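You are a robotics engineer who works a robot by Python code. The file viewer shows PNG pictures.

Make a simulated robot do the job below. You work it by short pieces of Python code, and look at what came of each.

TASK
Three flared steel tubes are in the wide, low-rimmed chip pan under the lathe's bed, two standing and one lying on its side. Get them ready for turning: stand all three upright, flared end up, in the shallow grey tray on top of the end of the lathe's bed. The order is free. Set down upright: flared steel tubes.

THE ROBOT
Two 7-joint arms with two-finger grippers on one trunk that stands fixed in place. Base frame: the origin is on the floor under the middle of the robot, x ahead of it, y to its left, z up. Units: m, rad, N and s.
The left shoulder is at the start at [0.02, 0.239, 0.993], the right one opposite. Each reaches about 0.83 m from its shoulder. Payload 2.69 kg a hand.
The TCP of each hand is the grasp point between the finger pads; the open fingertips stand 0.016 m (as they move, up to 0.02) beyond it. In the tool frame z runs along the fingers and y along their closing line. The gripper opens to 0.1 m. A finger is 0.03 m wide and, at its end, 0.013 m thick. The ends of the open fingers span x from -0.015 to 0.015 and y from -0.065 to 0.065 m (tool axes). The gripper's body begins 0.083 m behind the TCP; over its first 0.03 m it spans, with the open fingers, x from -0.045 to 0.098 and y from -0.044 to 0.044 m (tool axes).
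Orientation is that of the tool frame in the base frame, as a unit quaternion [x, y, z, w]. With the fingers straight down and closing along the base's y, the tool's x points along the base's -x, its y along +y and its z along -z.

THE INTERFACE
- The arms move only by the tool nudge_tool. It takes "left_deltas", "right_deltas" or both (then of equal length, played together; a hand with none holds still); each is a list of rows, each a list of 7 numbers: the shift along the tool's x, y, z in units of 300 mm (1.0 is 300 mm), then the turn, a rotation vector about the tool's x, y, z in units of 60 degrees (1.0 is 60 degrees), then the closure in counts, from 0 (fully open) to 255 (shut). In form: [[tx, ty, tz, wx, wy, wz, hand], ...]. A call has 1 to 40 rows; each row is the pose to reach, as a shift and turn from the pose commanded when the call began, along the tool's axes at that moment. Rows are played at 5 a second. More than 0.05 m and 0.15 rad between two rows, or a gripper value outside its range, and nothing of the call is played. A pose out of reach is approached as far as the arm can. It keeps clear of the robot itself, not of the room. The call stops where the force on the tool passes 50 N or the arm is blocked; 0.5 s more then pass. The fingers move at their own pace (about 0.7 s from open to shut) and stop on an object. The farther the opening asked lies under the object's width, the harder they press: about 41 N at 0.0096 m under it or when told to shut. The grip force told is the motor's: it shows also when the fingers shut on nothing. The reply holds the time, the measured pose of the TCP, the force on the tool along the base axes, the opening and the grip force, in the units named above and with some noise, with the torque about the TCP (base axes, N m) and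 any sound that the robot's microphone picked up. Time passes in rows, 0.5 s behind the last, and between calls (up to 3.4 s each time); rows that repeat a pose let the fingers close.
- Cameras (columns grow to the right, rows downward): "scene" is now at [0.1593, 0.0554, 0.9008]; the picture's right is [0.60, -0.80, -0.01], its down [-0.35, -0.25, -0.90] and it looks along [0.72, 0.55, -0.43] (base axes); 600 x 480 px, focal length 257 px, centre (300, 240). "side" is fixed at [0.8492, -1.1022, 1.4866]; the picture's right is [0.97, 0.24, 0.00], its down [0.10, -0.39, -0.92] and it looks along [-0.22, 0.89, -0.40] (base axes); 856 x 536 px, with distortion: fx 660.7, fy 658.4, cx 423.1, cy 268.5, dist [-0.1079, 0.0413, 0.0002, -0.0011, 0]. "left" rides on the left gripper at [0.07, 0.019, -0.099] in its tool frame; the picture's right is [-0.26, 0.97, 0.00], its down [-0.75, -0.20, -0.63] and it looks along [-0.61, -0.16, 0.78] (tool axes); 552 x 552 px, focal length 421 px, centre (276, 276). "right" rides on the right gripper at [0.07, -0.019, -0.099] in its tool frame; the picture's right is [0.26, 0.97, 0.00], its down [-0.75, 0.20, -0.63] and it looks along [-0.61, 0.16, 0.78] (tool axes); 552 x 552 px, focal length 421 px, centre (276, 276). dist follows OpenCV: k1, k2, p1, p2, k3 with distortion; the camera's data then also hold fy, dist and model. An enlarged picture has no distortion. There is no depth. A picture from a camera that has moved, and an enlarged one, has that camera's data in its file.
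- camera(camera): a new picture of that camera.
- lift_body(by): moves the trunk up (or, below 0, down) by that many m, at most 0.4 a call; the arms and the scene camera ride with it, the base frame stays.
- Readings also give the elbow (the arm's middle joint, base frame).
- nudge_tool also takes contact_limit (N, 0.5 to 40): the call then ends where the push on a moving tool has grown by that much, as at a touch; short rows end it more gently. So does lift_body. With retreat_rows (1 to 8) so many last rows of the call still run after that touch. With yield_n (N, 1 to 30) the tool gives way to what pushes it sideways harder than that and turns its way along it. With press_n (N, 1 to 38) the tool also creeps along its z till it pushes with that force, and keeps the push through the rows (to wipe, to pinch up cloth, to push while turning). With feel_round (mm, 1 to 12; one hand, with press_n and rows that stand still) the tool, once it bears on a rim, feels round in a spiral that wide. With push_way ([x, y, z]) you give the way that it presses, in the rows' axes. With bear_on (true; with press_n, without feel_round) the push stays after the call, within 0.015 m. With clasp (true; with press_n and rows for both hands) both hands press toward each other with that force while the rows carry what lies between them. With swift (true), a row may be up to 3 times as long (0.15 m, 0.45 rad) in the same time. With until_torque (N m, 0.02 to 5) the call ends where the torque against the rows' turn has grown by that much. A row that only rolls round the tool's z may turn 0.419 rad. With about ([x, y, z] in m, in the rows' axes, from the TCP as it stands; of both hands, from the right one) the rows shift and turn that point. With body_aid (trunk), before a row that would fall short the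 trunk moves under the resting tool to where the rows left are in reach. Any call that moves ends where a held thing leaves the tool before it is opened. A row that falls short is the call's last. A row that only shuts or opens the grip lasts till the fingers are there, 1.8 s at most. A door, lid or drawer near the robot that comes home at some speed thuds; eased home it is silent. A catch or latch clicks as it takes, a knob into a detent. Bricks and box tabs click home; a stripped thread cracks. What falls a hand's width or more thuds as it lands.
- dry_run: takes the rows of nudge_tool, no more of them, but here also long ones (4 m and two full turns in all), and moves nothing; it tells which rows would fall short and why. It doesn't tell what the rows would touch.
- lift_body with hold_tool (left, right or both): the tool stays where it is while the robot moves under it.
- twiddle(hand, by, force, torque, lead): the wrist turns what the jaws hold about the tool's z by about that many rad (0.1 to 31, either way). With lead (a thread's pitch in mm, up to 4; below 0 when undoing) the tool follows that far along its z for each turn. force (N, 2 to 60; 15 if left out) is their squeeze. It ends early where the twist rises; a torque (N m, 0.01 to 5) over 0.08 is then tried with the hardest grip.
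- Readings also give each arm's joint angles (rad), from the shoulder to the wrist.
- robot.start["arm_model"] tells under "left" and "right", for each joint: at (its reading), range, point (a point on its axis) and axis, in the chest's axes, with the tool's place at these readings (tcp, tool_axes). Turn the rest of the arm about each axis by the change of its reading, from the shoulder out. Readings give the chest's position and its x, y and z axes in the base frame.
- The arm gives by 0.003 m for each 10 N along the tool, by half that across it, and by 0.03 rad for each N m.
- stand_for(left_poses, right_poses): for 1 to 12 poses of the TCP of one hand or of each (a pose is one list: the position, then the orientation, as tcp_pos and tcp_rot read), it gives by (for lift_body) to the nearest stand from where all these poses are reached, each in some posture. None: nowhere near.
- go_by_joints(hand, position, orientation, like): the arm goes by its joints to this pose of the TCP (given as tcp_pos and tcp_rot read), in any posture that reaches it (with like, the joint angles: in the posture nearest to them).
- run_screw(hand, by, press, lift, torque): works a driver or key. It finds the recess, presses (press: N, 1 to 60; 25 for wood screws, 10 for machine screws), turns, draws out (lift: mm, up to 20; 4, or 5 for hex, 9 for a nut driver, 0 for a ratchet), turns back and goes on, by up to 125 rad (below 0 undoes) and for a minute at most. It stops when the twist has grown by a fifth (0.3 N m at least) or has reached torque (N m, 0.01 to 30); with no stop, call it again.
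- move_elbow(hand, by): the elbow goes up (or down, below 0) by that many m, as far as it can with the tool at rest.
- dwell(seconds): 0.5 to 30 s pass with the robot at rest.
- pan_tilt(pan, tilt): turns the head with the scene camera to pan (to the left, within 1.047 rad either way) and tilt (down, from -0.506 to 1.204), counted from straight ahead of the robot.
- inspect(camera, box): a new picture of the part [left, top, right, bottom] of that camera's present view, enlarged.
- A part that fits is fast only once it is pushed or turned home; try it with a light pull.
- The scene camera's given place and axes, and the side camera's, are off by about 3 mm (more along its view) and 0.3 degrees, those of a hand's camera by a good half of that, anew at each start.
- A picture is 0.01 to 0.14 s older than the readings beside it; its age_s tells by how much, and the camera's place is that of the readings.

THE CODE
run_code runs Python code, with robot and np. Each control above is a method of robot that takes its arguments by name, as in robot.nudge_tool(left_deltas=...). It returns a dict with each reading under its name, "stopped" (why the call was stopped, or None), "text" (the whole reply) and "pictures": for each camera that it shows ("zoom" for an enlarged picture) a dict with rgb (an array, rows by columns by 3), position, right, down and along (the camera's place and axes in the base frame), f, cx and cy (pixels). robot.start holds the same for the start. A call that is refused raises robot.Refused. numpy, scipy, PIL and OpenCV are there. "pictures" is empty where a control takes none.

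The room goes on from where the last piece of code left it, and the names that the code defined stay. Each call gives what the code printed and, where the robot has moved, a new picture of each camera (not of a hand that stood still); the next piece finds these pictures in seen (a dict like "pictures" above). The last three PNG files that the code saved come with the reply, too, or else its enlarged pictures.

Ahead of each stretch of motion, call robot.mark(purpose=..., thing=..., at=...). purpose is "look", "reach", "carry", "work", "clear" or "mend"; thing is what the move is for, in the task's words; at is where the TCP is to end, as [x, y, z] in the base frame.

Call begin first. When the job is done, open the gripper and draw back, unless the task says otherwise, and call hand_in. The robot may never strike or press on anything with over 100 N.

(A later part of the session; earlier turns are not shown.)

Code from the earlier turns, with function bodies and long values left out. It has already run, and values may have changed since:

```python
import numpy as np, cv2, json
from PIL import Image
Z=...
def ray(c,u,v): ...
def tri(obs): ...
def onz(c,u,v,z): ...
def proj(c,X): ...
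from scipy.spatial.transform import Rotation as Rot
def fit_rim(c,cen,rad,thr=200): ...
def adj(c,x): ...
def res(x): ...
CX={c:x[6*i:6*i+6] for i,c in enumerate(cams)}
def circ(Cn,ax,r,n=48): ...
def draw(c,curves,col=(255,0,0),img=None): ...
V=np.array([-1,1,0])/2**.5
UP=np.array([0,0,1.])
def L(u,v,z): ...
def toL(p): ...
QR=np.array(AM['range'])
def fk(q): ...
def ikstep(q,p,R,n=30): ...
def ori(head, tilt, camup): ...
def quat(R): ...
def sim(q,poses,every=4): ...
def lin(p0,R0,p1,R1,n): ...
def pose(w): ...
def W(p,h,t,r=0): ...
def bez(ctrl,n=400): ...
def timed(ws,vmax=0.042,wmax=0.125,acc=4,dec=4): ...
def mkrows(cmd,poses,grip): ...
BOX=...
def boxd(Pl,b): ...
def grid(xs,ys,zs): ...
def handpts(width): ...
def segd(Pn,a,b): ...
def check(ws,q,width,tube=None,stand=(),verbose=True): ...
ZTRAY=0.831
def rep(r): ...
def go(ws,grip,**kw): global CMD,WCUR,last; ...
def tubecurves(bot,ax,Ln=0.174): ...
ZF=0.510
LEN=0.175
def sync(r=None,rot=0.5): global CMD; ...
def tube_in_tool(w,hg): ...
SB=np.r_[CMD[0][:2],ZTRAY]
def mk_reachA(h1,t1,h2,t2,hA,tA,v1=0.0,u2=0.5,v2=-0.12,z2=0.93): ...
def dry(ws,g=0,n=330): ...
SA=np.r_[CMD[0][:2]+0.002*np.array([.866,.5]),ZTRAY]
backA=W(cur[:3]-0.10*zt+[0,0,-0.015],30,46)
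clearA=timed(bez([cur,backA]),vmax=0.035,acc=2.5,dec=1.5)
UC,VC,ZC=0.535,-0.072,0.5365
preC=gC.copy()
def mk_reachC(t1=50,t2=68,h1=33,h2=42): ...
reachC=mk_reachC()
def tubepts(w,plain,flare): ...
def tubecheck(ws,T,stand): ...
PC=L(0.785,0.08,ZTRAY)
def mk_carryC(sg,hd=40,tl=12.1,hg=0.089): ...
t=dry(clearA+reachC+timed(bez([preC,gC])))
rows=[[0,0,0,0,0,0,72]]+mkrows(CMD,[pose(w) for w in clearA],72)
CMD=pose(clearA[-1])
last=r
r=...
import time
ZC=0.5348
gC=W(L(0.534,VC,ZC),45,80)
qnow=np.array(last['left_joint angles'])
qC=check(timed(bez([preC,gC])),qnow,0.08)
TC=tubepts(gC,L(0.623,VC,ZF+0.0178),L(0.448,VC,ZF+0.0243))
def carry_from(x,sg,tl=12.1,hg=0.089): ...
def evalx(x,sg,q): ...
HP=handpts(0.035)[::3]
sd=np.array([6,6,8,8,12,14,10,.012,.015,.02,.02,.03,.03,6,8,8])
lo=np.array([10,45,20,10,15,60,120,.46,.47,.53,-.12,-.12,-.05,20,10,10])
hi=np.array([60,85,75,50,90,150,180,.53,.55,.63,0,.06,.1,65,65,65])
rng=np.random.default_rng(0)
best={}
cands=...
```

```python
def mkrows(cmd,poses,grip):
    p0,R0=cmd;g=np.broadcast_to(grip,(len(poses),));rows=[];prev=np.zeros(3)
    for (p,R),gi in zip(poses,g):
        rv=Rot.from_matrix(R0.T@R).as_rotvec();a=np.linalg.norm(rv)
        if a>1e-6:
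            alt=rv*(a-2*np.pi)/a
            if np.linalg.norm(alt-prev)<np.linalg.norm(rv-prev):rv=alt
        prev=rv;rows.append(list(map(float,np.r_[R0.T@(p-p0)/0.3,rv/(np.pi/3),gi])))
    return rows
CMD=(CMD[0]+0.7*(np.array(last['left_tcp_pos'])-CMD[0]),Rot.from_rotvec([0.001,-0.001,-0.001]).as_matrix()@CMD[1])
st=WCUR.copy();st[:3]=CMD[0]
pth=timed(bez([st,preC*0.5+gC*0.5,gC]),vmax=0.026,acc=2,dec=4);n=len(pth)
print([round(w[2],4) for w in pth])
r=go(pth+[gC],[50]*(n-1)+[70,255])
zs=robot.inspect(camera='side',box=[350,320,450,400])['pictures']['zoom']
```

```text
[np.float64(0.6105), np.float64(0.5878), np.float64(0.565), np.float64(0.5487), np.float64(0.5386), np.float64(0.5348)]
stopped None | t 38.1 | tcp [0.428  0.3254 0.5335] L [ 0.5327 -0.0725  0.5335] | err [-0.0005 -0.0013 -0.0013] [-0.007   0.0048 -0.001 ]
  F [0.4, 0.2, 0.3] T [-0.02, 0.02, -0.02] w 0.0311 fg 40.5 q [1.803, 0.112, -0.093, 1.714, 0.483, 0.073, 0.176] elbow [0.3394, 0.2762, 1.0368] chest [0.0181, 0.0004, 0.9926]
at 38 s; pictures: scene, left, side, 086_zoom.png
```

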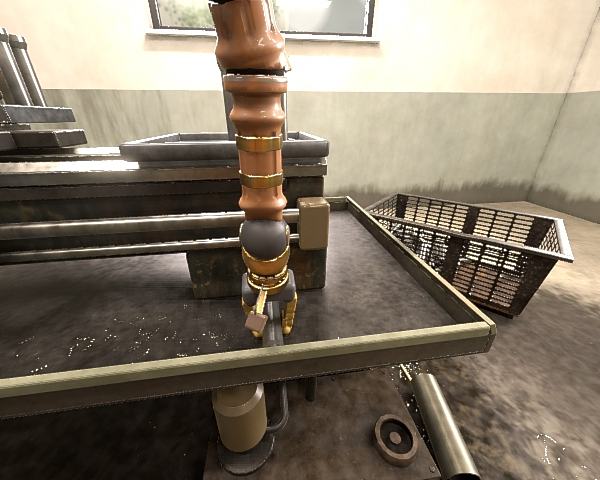

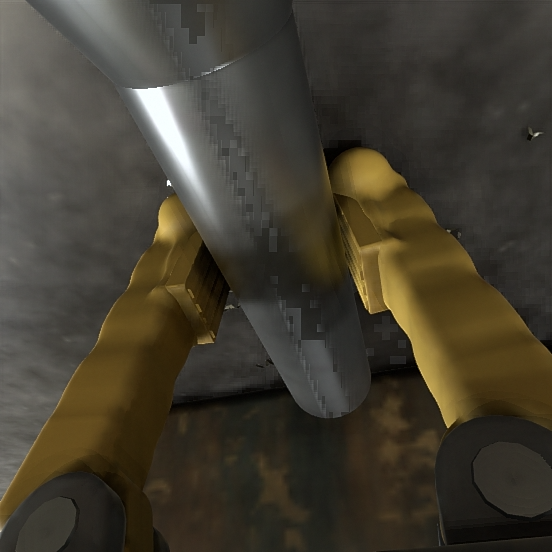

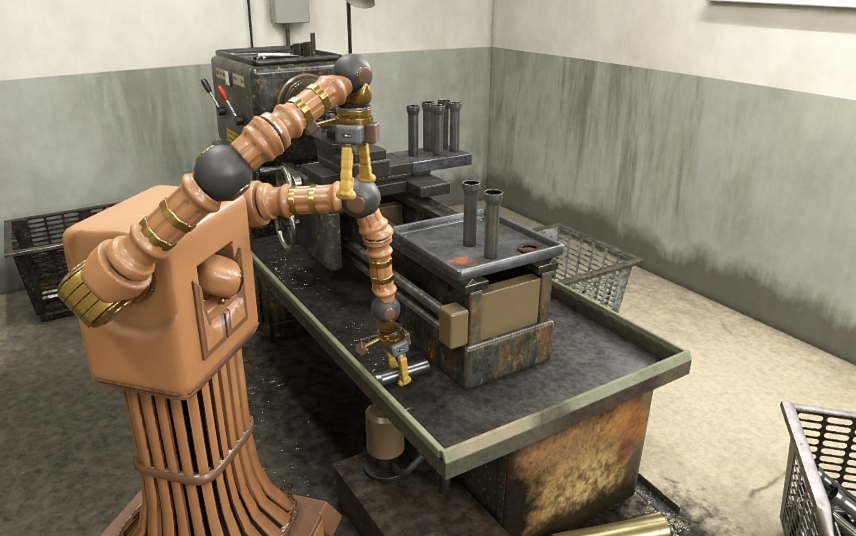

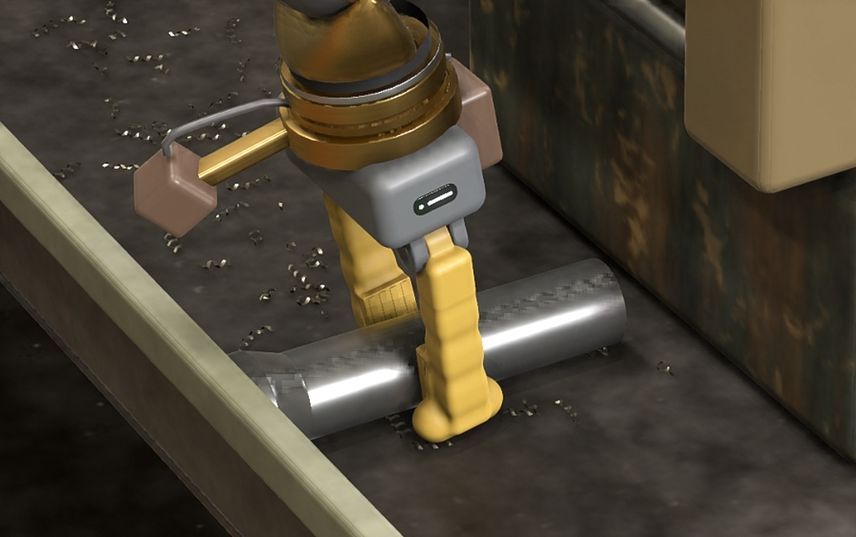

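```python
cl=robot.camera(camera='left')['pictures']['left']
big=cv2.resize(np.clip((cl['rgb']/255.)**0.5*255,0,255).astype(np.uint8),None,fx=2,fy=2,interpolation=cv2.INTER_CUBIC)
c2=dict(cl);c2['f']=cl['f']*2;c2['cx']=cl['cx']*2;c2['cy']=cl['cy']*2
pl,fl=L(0.623,VC,ZF+0.0178),L(0.448,VC,ZF+0.0243)
pm=np.array(last['left_tcp_pos']);Rm=Rot.from_quat(last['left_tcp_rot']).as_matrix()
pads=[pm+np.array([[-.015,s*.0156,-.02],[-.015,s*.0156,.016],[.015,s*.0156,.016],[.015,s*.0156,-.02],[-.015,s*.0156,-.02]])@Rm.T for s in(1,-1)]
im=draw(c2,tubecurves(pl,fl-pl,LEN)+[circ(pl+(fl-pl)*(0.09/0.175),fl-pl,.0178)],img=big);im=draw(c2,pads,(0,255,0),img=im)
Image.fromarray(im).save('o1.png')
```

```text
at 38 s; pictures: o1.png
```

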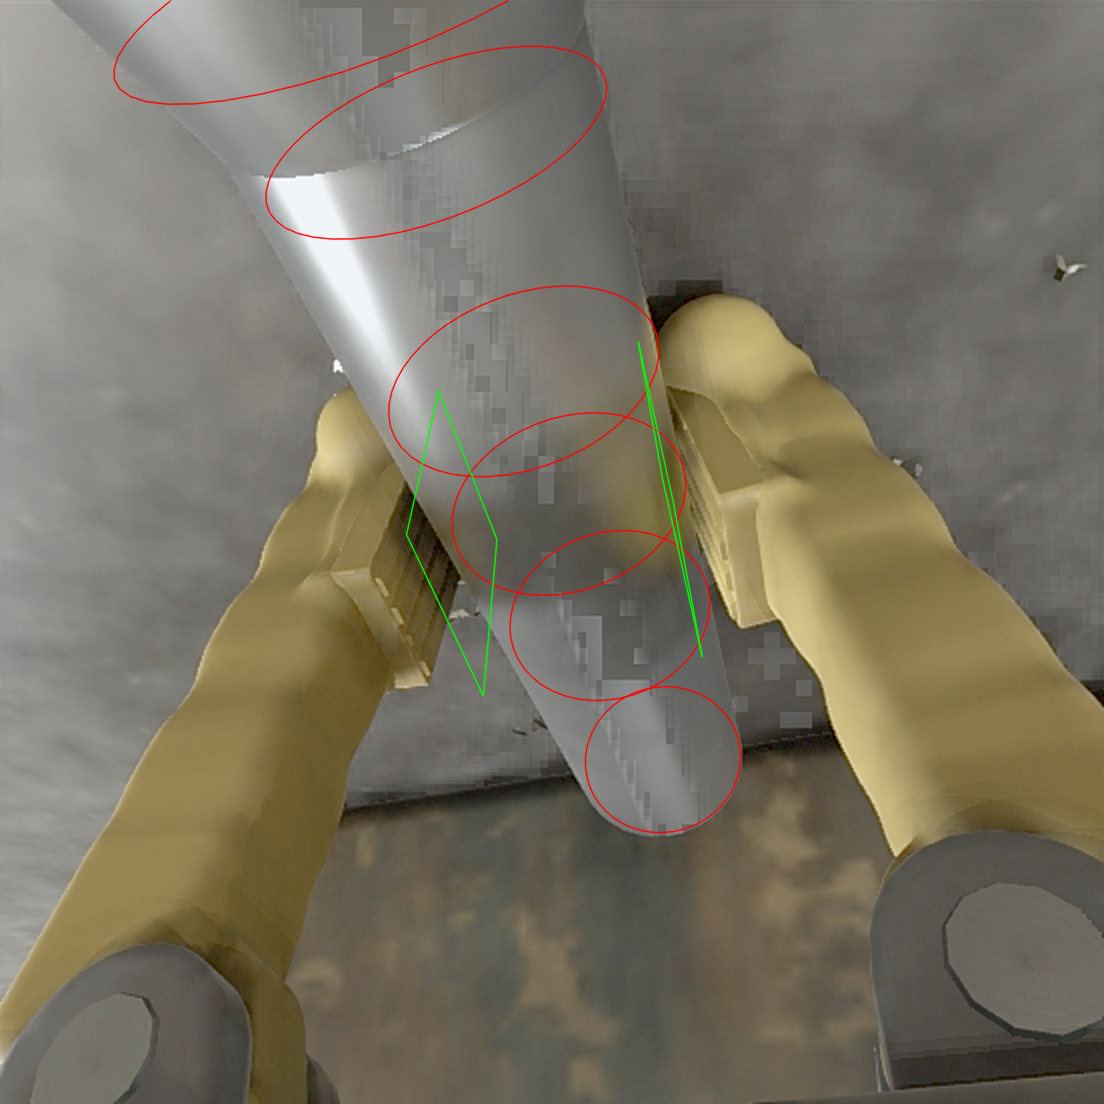

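```python
qC=np.array(last['left_joint angles'])
def carry2(hd,z6=0.985,t4=68,t5=38,t6=19,u6=0.625,v6=-0.03,tl=12.1,hg=0.091):
    sg=-1;hov=W(PC+[0,0,hg+0.016],hd,tl,-180)
    c1=[gC,W(L(0.546,VC,0.565),45,80),W(L(0.546,VC,0.612),45,80,0),W(L(0.497,VC,0.622),45,78,-6),
        W(L(0.49,-0.07,0.76),44,t4,-45),W(L(0.54,-0.065,0.92),44,t5,-97),W(L(u6,v6,z6),hd-2,t6,-165),W(L(0.70,0.08,z6+0.005),hd,tl+2,-179),W(hov[:3]+[0,0,0.04],hd,tl,-180),hov]
    return hov,bez(c1,900)
for hd in (45,50,55):
    hov,cv=carry2(hd);cw=timed(cv,acc=6,dec=4,wmax=0.13)
    print('heading',hd)
    check(cw,qC,0.035,stand=[SB,SA]);tubecheck(cw,TC,[SB,SA])
    print('   ',dry(cw+[hov-[0,0,0.02,0,0,0],W(L(0.66,0.07,0.97),hd,12,-180)],255,250))
hov,cv=carry2(50);cw=timed(cv,acc=6,dec=4,wmax=0.13)
print(np.array([np.r_[toL(w[:3]),w[3:]] for w in cw]).round(3).tolist())
```

```text
heading 45
35 rows {'-ikerr': (-0.0, 34), 'hand/rim': (0.027, 0), 'hand/block': (0.046, 2), 'hand/rods': (0.047, 2), 'hand/tray_front': (0.063, 34), 'hand/tray_left': (0.058, 34), 'hand/stand0': (0.039, 31), 'arm/rods': (0.067, 1)} 
  q end [ 2.74  0.71 -0.31  1.95  0.29  0.94  2.54] elbow [0.14 0.46 1.2 ] qmin [ 1.8 -0.2 -0.4  1.7  0.3 -0.   0.2] qmax [ 3.   0.7 -0.   2.4  1.2  1.   2.5]
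  tube {'rim': (0.003, 0), 'foot': (0.024, 2), 'block': (0.061, 4), 'rods': (0.02, 4), 'bed': (0.022, 3), 'tray_front': (0.03, 26), 'tray_left': (0.045, 33), 'floor': (0.005, 0), 'st0': (0.051, 34)}
    every row is in reach
heading 50
35 rows {'-ikerr': (-0.0, 34), 'hand/rim': (0.027, 0), 'hand/block': (0.046, 2), 'hand/rods': (0.047, 2), 'hand/tray_front': (0.062, 34), 'hand/tray_left': (0.061, 34), 'hand/stand0': (0.041, 34), 'arm/rods': (0.067, 1)} 
  q end [ 2.69  0.68 -0.26  1.93  0.41  1.01  2.5 ] elbow [0.15 0.45 1.2 ] qmin [ 1.8 -0.2 -0.3  1.7  0.4 -0.   0.2] qmax [ 2.9  0.7 -0.   2.4  1.2  1.   2.5]
  tube {'rim': (0.003, 0), 'foot': (0.024, 2), 'block': (0.061, 4), 'rods': (0.02, 4), 'bed': (0.022, 3), 'tray_front': (0.031, 26), 'tray_left': (0.045, 33), 'floor': (0.005, 0), 'st0': (0.051, 34)}
    every row is in reach
heading 55
36 rows {'-ikerr': (-0.0, 35), 'hand/rim': (0.027, 0), 'hand/block': (0.046, 2), 'hand/rods': (0.047, 2), 'hand/tray_front': (0.062, 35), 'hand/tray_left': (0.065, 35), 'hand/stand0': (0.04, 35), 'arm/rods': (0.067, 1)} 
  q end [ 2.62  0.56 -0.28  1.9   0.55  1.01  2.58] elbow [0.18 0.42 1.21] qmin [ 1.8 -0.2 -0.3  1.7  0.5 -0.   0.2] qmax [ 2.9  0.6 -0.   2.4  1.3  1.   2.6]
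  tube {'rim': (0.003, 0), 'foot': (0.024, 2), 'block': (0.061, 4), 'rods': (0.021, 4), 'bed': (0.022, 3), 'tray_front': (0.031, 27), 'tray_left': (0.045, 35), 'floor': (0.005, 0), 'st0': (0.052, 35)}
    every row is in reach
[[0.536, -0.072, 0.54, 45.0, 80.0, -0.0], [0.54, -0.072, 0.552, 45.0, 79.997, -0.008], [0.543, -0.072, 0.571, 45.0, 79.97, -0.09], [0.54, -0.072, 0.597, 45.0, 79.765, -0.705], [0.518, -0.072, 0.621, 44.968, 78.564, -4.596], [0.504, -0.072, 0.644, 44.831, 76.634, -11.624], [0.498, -0.071, 0.668, 44.664, 74.657, -18.923], [0.496, -0.071, 0.693, 44.506, 72.51, -26.162], [0.495, -0.07, 0.717, 44.368, 70.134, -33.307], [0.497, -0.07, 0.741, 44.254, 67.511, -40.339], [0.5, -0.07, 0.764, 44.166, 64.633, -47.243], [0.503, -0.069, 0.786, 44.105, 61.518, -54.016], [0.508, -0.068, 0.807, 44.076, 58.264, -60.694], [0.513, -0.068, 0.826, 44.081, 54.957, -67.317], [0.519, -0.066, 0.845, 44.123, 51.662, -73.917], [0.525, -0.065, 0.862, 44.203, 48.429, -80.518], [0.532, -0.064, 0.878, 44.324, 45.299, -87.142], [0.539, -0.062, 0.893, 44.488, 42.308, -93.804], [0.547, -0.06, 0.906, 44.695, 39.489, -100.515], [0.554, -0.057, 0.918, 44.946, 36.854, -107.278], [0.563, -0.054, 0.928, 45.235, 34.376, -114.085], [0.571, -0.051, 0.938, 45.558, 32.027, -120.928], [0.58, -0.047, 0.946, 45.911, 29.786, -127.799], [0.589, -0.042, 0.954, 46.294, 27.632, -134.693], [0.599, -0.036, 0.962, 46.705, 25.549, -141.607], [0.61, -0.028, 0.968, 47.148, 23.517, -148.534], [0.622, -0.018, 0.974, 47.628, 21.506, -155.464], [0.637, -0.004, 0.98, 48.161, 19.465, -162.38], [0.658, 0.018, 0.985, 48.778, 17.332, -169.253], [0.688, 0.047, 0.987, 49.398, 15.355, -174.832], [0.723, 0.068, 0.985, 49.788, 13.883, -177.885], [0.759, 0.078, 0.977, 49.956, 12.791, -179.399], [0.779, 0.08, 0.96, 49.996,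 12.24, -179.909], [0.785, 0.08, 0.944, 50.0, 12.109, -179.995], [0.785, 0.08, 0.938, 50.0, 12.1, -180.0]]
at 38 s; pictures: scene, side
```

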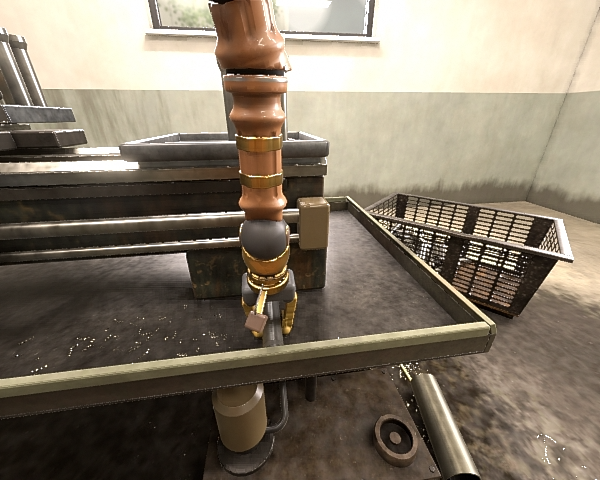

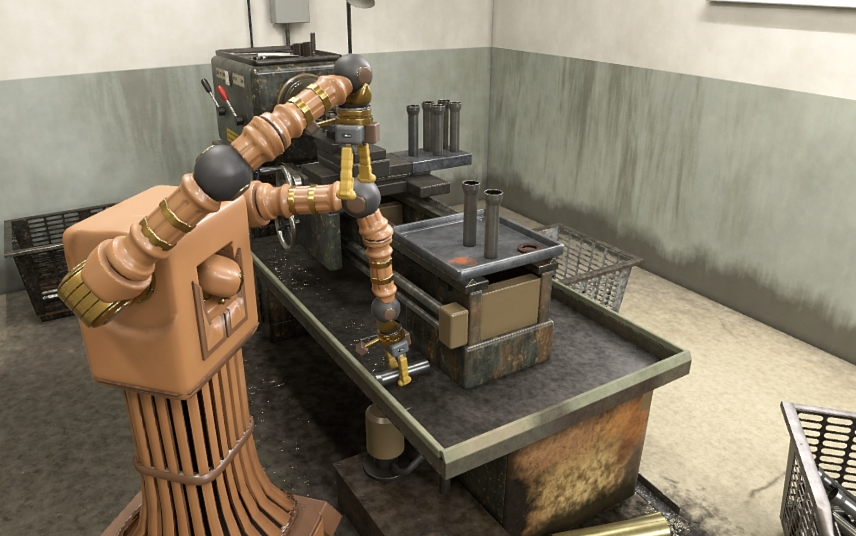

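```python
def carry3(hd=53,z6=0.99,tl=12.1,hg=0.091):
    hov=W(PC+[0,0,hg+0.016],hd,tl,-180)
    c1=[gC,W(L(0.548,VC,0.548),45,80),W(L(0.549,VC,0.59),45,82,0),W(L(0.545,VC,0.622),45,84,-2),W(L(0.497,VC,0.632),45,82,-14),
        W(L(0.488,-0.07,0.76),45,68,-48),W(L(0.535,-0.065,0.92),45,38,-97),W(L(0.62,-0.025,z6),hd-3,19,-165),W(L(0.70,0.08,z6+0.005),hd,tl+2,-179),W(hov[:3]+[0,0,0.04],hd,tl,-180),hov]
    return hov,bez(c1,900)
hovC,cv=carry3();carryC=timed(cv,acc=8,dec=4,wmax=0.13)
check(carryC,qC,0.035,stand=[SB,SA]);tubecheck(carryC,TC,[SB,SA])
full=[gC]+carryC
for i in range(9):
    ds=[]
    for s in np.linspace(0.2,1,5):
        p,R=pose(full[i]*(1-s)+full[i+1]*s);X=toL(p+TC@R.T)
        ds.append([boxd(X,BOX[k]).min() for k in('rim','rods','foot','block')])
    print(i,np.r_[toL(full[i+1][:3]),full[i+1][3:]].round(3),np.min(ds,0).round(3))
print(len(carryC),dry(carryC+[hovC-[0,0,0.02,0,0,0],W(L(0.66,0.06,0.97),53,12,-180)],255,250))
```

```text
37 rows {'-ikerr': (-0.0, 36), 'hand/rim': (0.025, 0), 'hand/block': (0.04, 4), 'hand/rods': (0.038, 4), 'hand/bed': (0.067, 4), 'hand/tray_front': (0.062, 36), 'hand/tray_left': (0.063, 36), 'hand/stand0': (0.04, 35), 'arm/block': (0.071, 2), 'arm/rods': (0.06, 2), 'arm/tray_front': (0.063, 4)} 
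  q end [ 2.64  0.59 -0.28  1.91  0.5   1.    2.57] elbow [0.17 0.43 1.21] qmin [ 1.8 -0.2 -0.3  1.7  0.5 -0.1  0.2] qmax [ 2.9  0.6 -0.   2.4  1.3  1.   2.6]
  tube {'rim': (0.004, 0), 'foot': (0.019, 3), 'block': (0.065, 5), 'rods': (0.019, 6), 'bed': (0.016, 4), 'tray_front': (0.036, 28), 'tray_left': (0.045, 36), 'floor': (0.003, 0), 'st0': (0.052, 36)}
0 [ 5.3700e-01 -7.2000e-02  5.3800e-01  4.5000e+01  8.0015e+01 -0.0000e+00] [0.002 0.102 0.031 0.114]
1 [ 5.4200e-01 -7.2000e-02  5.4600e-01  4.5000e+01  8.0157e+01 -5.0000e-03] [0.005 0.094 0.025 0.107]
2 [ 5.4600e-01 -7.2000e-02  5.5900e-01  4.5000e+01  8.0613e+01 -4.3000e-02] [0.01  0.081 0.021 0.096]
3 [ 5.4800e-01 -7.2000e-02  5.7800e-01  4.5000e+01  8.1504e+01 -2.2000e-01] [0.014 0.063 0.019 0.081]
4 [ 5.4600e-01 -7.2000e-02  6.0300e-01  4.5000e+01  8.2802e+01 -1.0920e+00] [0.013 0.04  0.019 0.067]
5 [ 5.300e-01 -7.200e-02  6.230e-01  4.500e+01  8.320e+01 -5.663e+00] [0.013 0.021 0.024 0.065]
6 [ 5.1300e-01 -7.2000e-02  6.3600e-01  4.5000e+01  8.1894e+01 -1.1711e+01] [0.028 0.016 0.039 0.065]
7 [ 5.0200e-01 -7.2000e-02  6.5400e-01  4.5000e+01  7.9717e+01 -1.8472e+01] [0.039 0.02  0.055 0.071]
8 [ 4.9700e-01 -7.1000e-02  6.7600e-01  4.5000e+01  7.7138e+01 -2.5285e+01] [0.055 0.029 0.068 0.083]
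37 every row is in reach
at 38 s; pictures: scene, side
```

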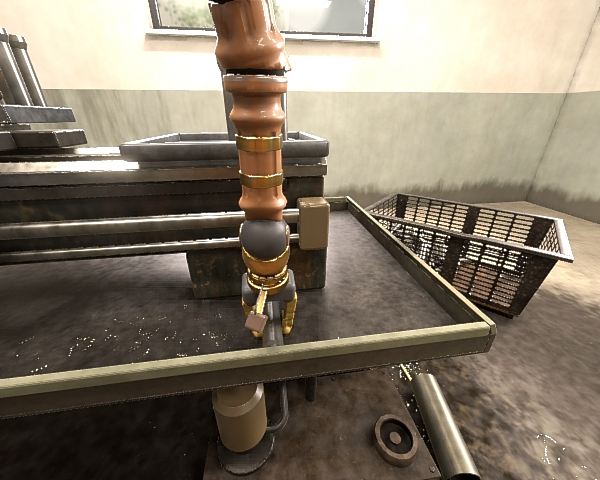

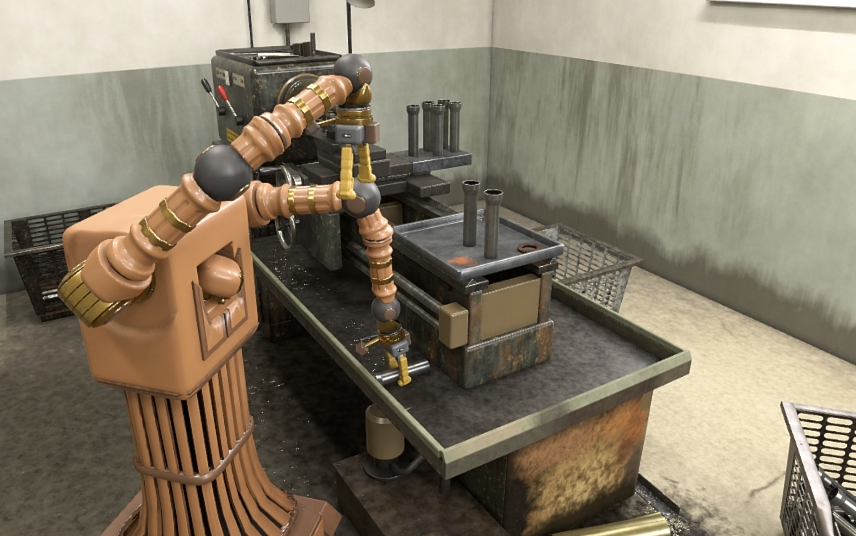

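```python
robot.mark(purpose='carry',thing='lying flared steel tube, upright to the grey tray',at=[float(a) for a in PC+[0,0,0.091]])
r=go(carryC,255)
pm=np.array(r['left_tcp_pos'])
zs=robot.inspect(camera='side',box=[395,145,525,265])['pictures']['zoom']
zc=robot.inspect(camera='scene',box=[130,35,290,165])['pictures']['zoom']
Z['s_C']=zs;Z['c_C']=zc
ims=[draw(adj(z,CX[k]),tubecurves(pm-[0,0,0.091],UP,LEN)+tubecurves(SB,UP,LEN)) for z,k in((zs,'side'),(zc,'scene'))]
Image.fromarray(ims[0]).save('o1.png');Image.fromarray(ims[1]).save('o2.png')
```

```text
stopped None | t 46.4 | tcp [0.4978 0.6137 0.9363] L [0.7859 0.082  0.9363] | err [-0.0007  0.0021 -0.0017] [-0.0042  0.0004 -0.0007]
  F [0.6, 0.0, -3.4] T [0.01, 0.02, 0.01] w 0.0311 fg 40.9 q [2.677, 0.628, -0.276, 1.932, 0.478, 1.023, 2.55] elbow [0.1584, 0.4368, 1.2093] chest [0.0182, 0.0005, 0.9921]
at 46 s; pictures: scene, left, side, o1.png, o2.png
```

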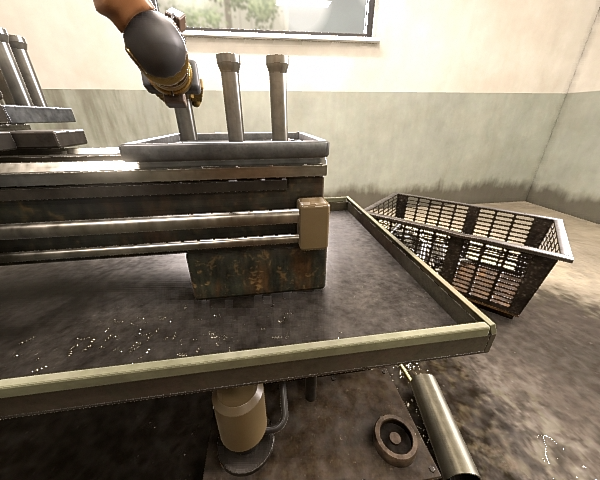

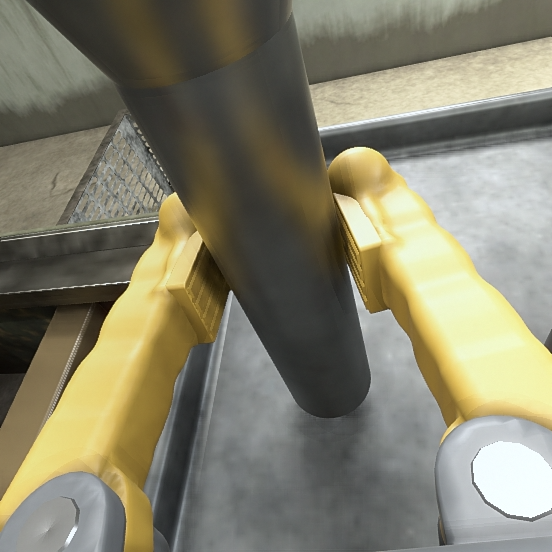

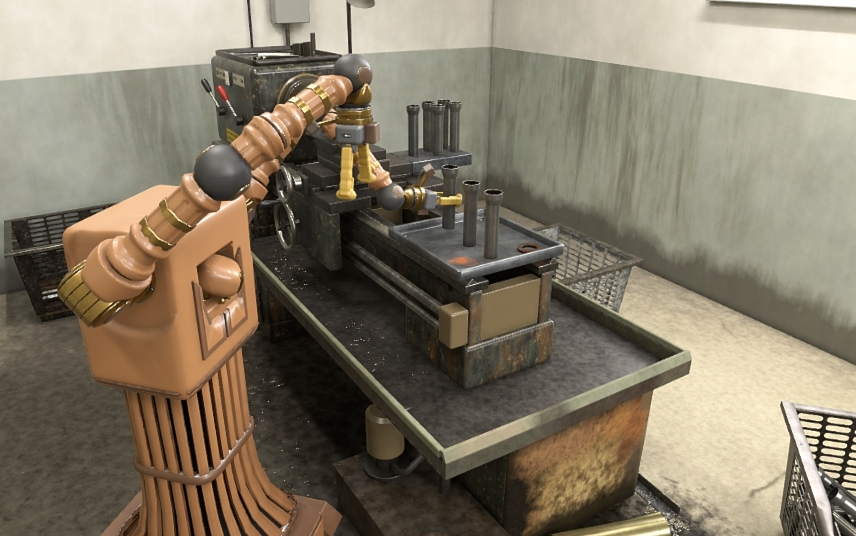

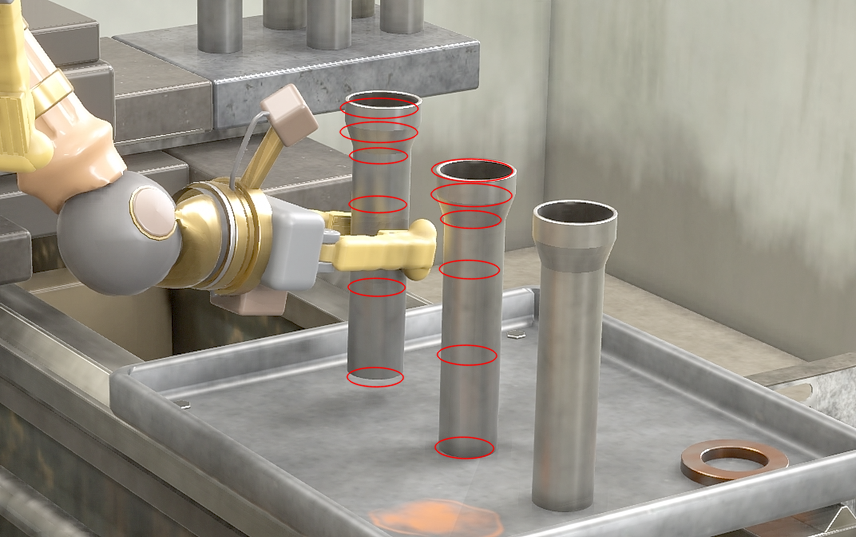

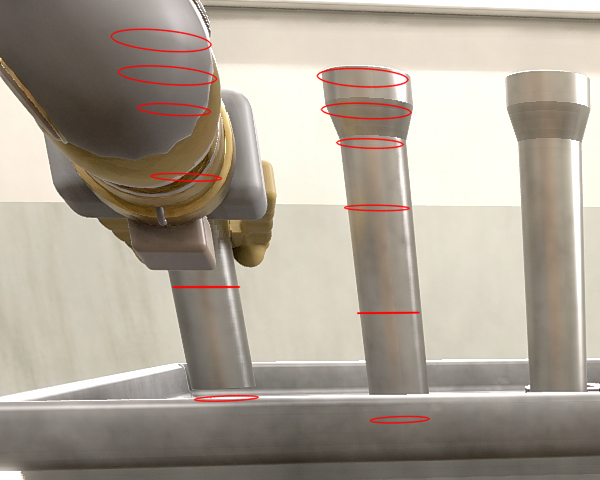

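```python
dn=[W(hovC[:3]-[0,0,d],53,t,-180) for d,t in [(0.005,11.8),(0.010,11.4),(0.014,11.3),(0.017,11.3),(0.0195,11.3),(0.022,11.3),(0.0245,11.3),(0.027,11.3)]]
r=go(dn,255,contact_limit=4)
zs=robot.inspect(camera='side',box=[395,145,525,265])['pictures']['zoom']
pm=np.array(r['left_tcp_pos'])
Image.fromarray(draw(adj(zs,CX['side']),tubecurves(np.r_[pm[:2],ZTRAY],UP,LEN)+tubecurves(SB,UP,LEN))).save('o1.png')
```

```text
stopped stopped in row 7 (left hand): the force on the tool changed by as much as was asked; the commanded pose now lies on the row's line, as far along as the tool got | t 48.3 | tcp [0.4991 0.6128 0.9182] L [0.7862 0.0804 0.9182] | err [0.0006 0.0012 0.0072] [-0.0043 -0.0029  0.004 ]
  F [0.3, 0.4, 0.2] T [0.08, -0.02, 0.0] w 0.0311 fg 41.1 q [2.62, 0.654, -0.251, 1.929, 0.436, 1.079, 2.587] elbow [0.1705, 0.4401, 1.1961] chest [0.018, 0.0003, 0.992]
at 48 s; pictures: scene, left, side, o1.png
```

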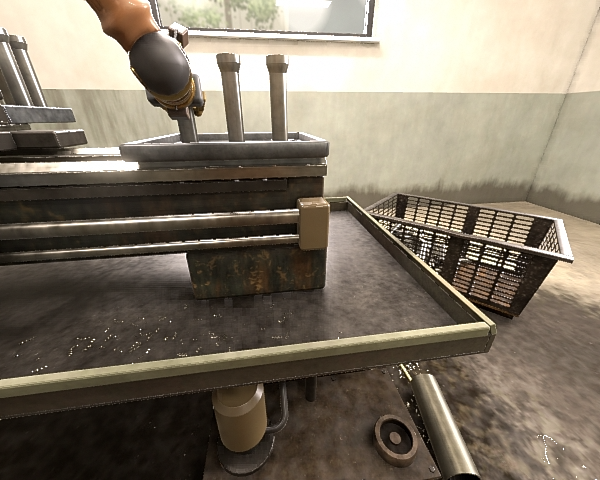

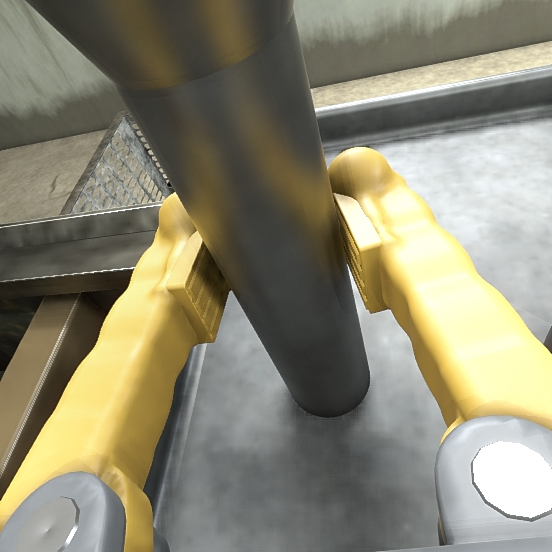

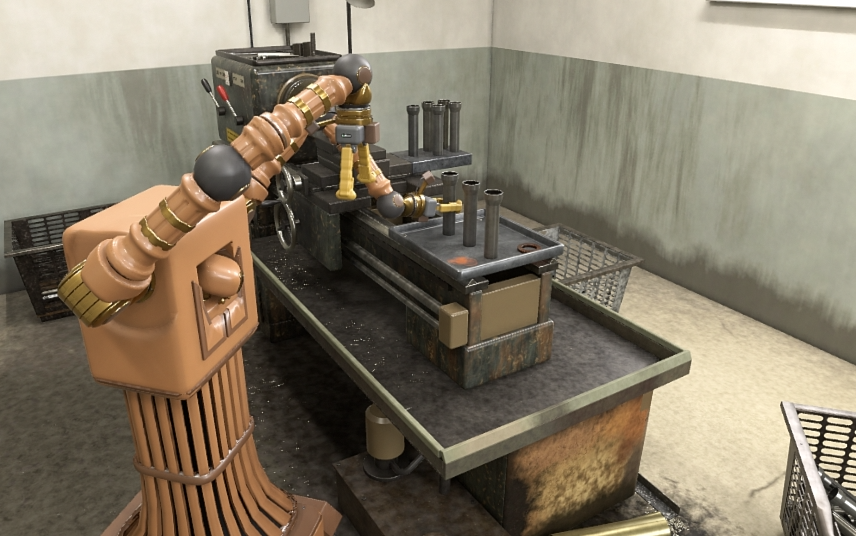

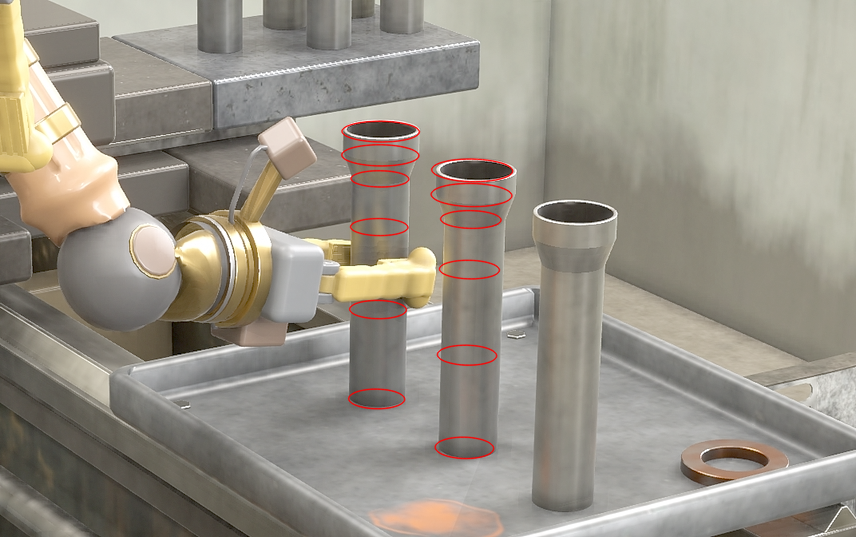

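```python
sync(rot=0.3)
SC=np.r_[CMD[0][:2],ZTRAY]
cur=W(CMD[0],53,11.3,-180);zt=pose(cur)[1][:,2]
endw=W(cur[:3]-0.135*zt+[0,0,0.005]-0.02*V,53,18,-180)
clearC=timed(bez([cur,W(cur[:3]-0.05*zt,53,11.3,-180),W(cur[:3]-0.09*zt,53,13,-180),endw]),vmax=0.035,acc=2.5,dec=3)
check(clearC,np.array(last['left_joint angles']),0.075,stand=[SB,SC])
t=dry(clearC);print(t)
if t.startswith('every'):
    robot.mark(purpose='clear',thing='third flared steel tube',at=[float(a) for a in endw[:3]])
    n=len(clearC)
    rows=[[0,0,0,0,0,0,66]]+mkrows(CMD,[pose(w) for w in clearC],[66]*3+[30]+[0]*(n-4))
    r=robot.nudge_tool(left_deltas=rows);CMD=pose(clearC[-1]);last=r;rep(r)
    zs=robot.inspect(camera='side',box=[385,150,575,290])['pictures']['zoom']
    zc=robot.inspect(camera='scene',box=[110,30,340,180])['pictures']['zoom']
```

```text
7 rows {'-ikerr': (-0.0, 6), 'hand/bed': (0.067, 0), 'hand/tray_front': (0.041, 0), 'hand/tray_left': (0.045, 0), 'hand/stand0': (0.02, 0), 'hand/stand1': (0.014, 0), 'arm/tray_front': (0.067, 0)} 
  q end [ 2.84  0.48 -0.14  2.32  0.75  1.19  2.54] elbow [0.13 0.39 1.26] qmin [ 2.6  0.5 -0.2  1.9  0.5  1.1  2.5] qmax [ 2.8  0.6 -0.1  2.3  0.8  1.2  2.6]
every row is in reach
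stopped None | t 51.6 | tcp [0.4329 0.4942 0.9507] L [0.6556 0.0433 0.9507] | err [-0.0007  0.0013  0.001 ] [-0.0013  0.0007 -0.0035]
  F [0.2, -0.1, 0.7] T [-0.01, 0.02, -0.03] w 0.1 fg 0.0 q [2.869, 0.494, -0.154, 2.342, 0.735, 1.197, 2.536] elbow [0.122, 0.3948, 1.2557] chest [0.0168, -0.0003, 0.9918]
at 52 s; pictures: scene, left, side, 104_zoom.png, 105_zoom.png
```

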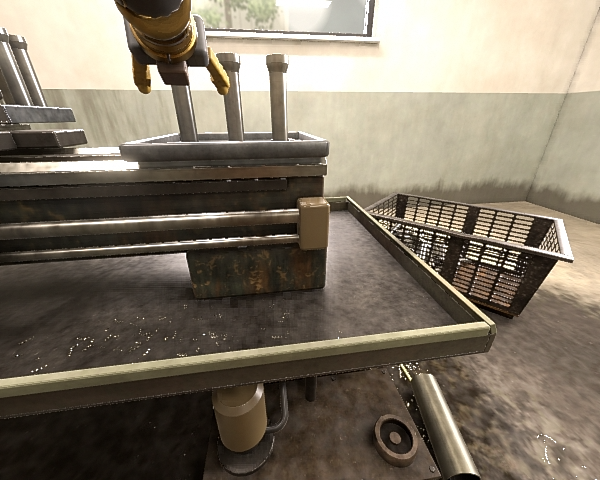

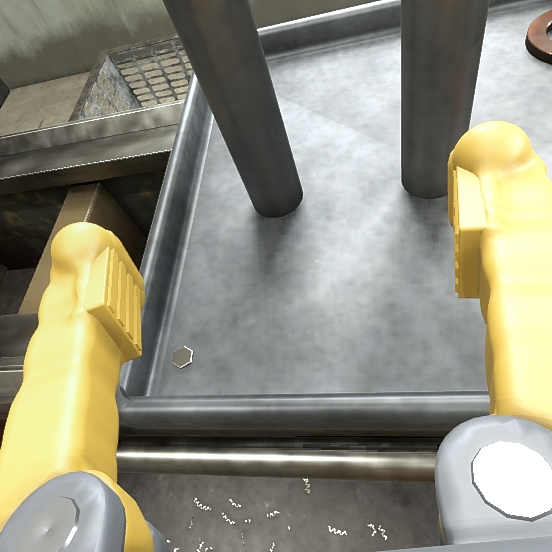

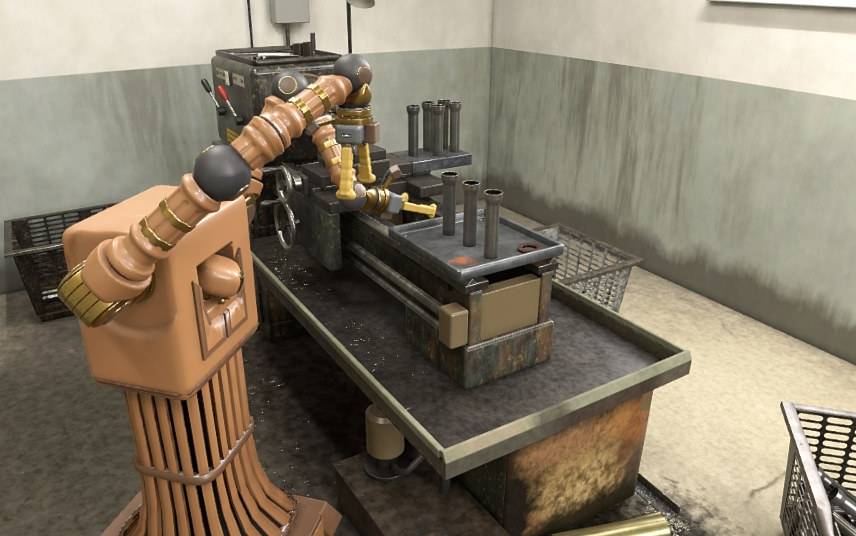

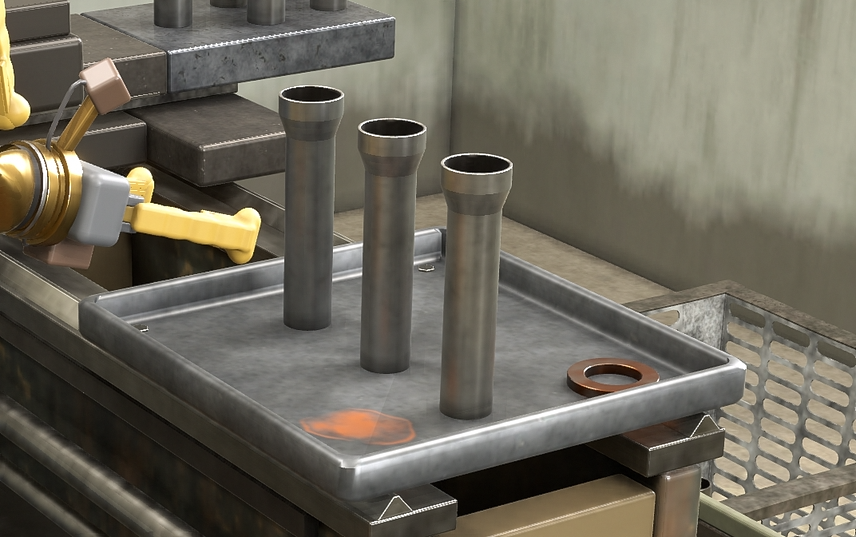

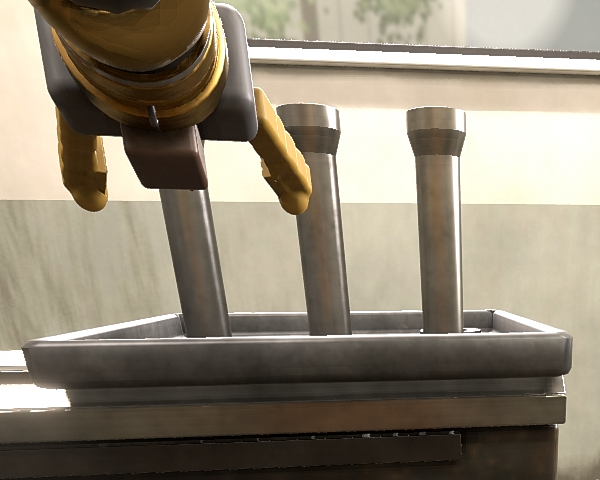

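Request:
hand_in()

```text
Handed in.
```

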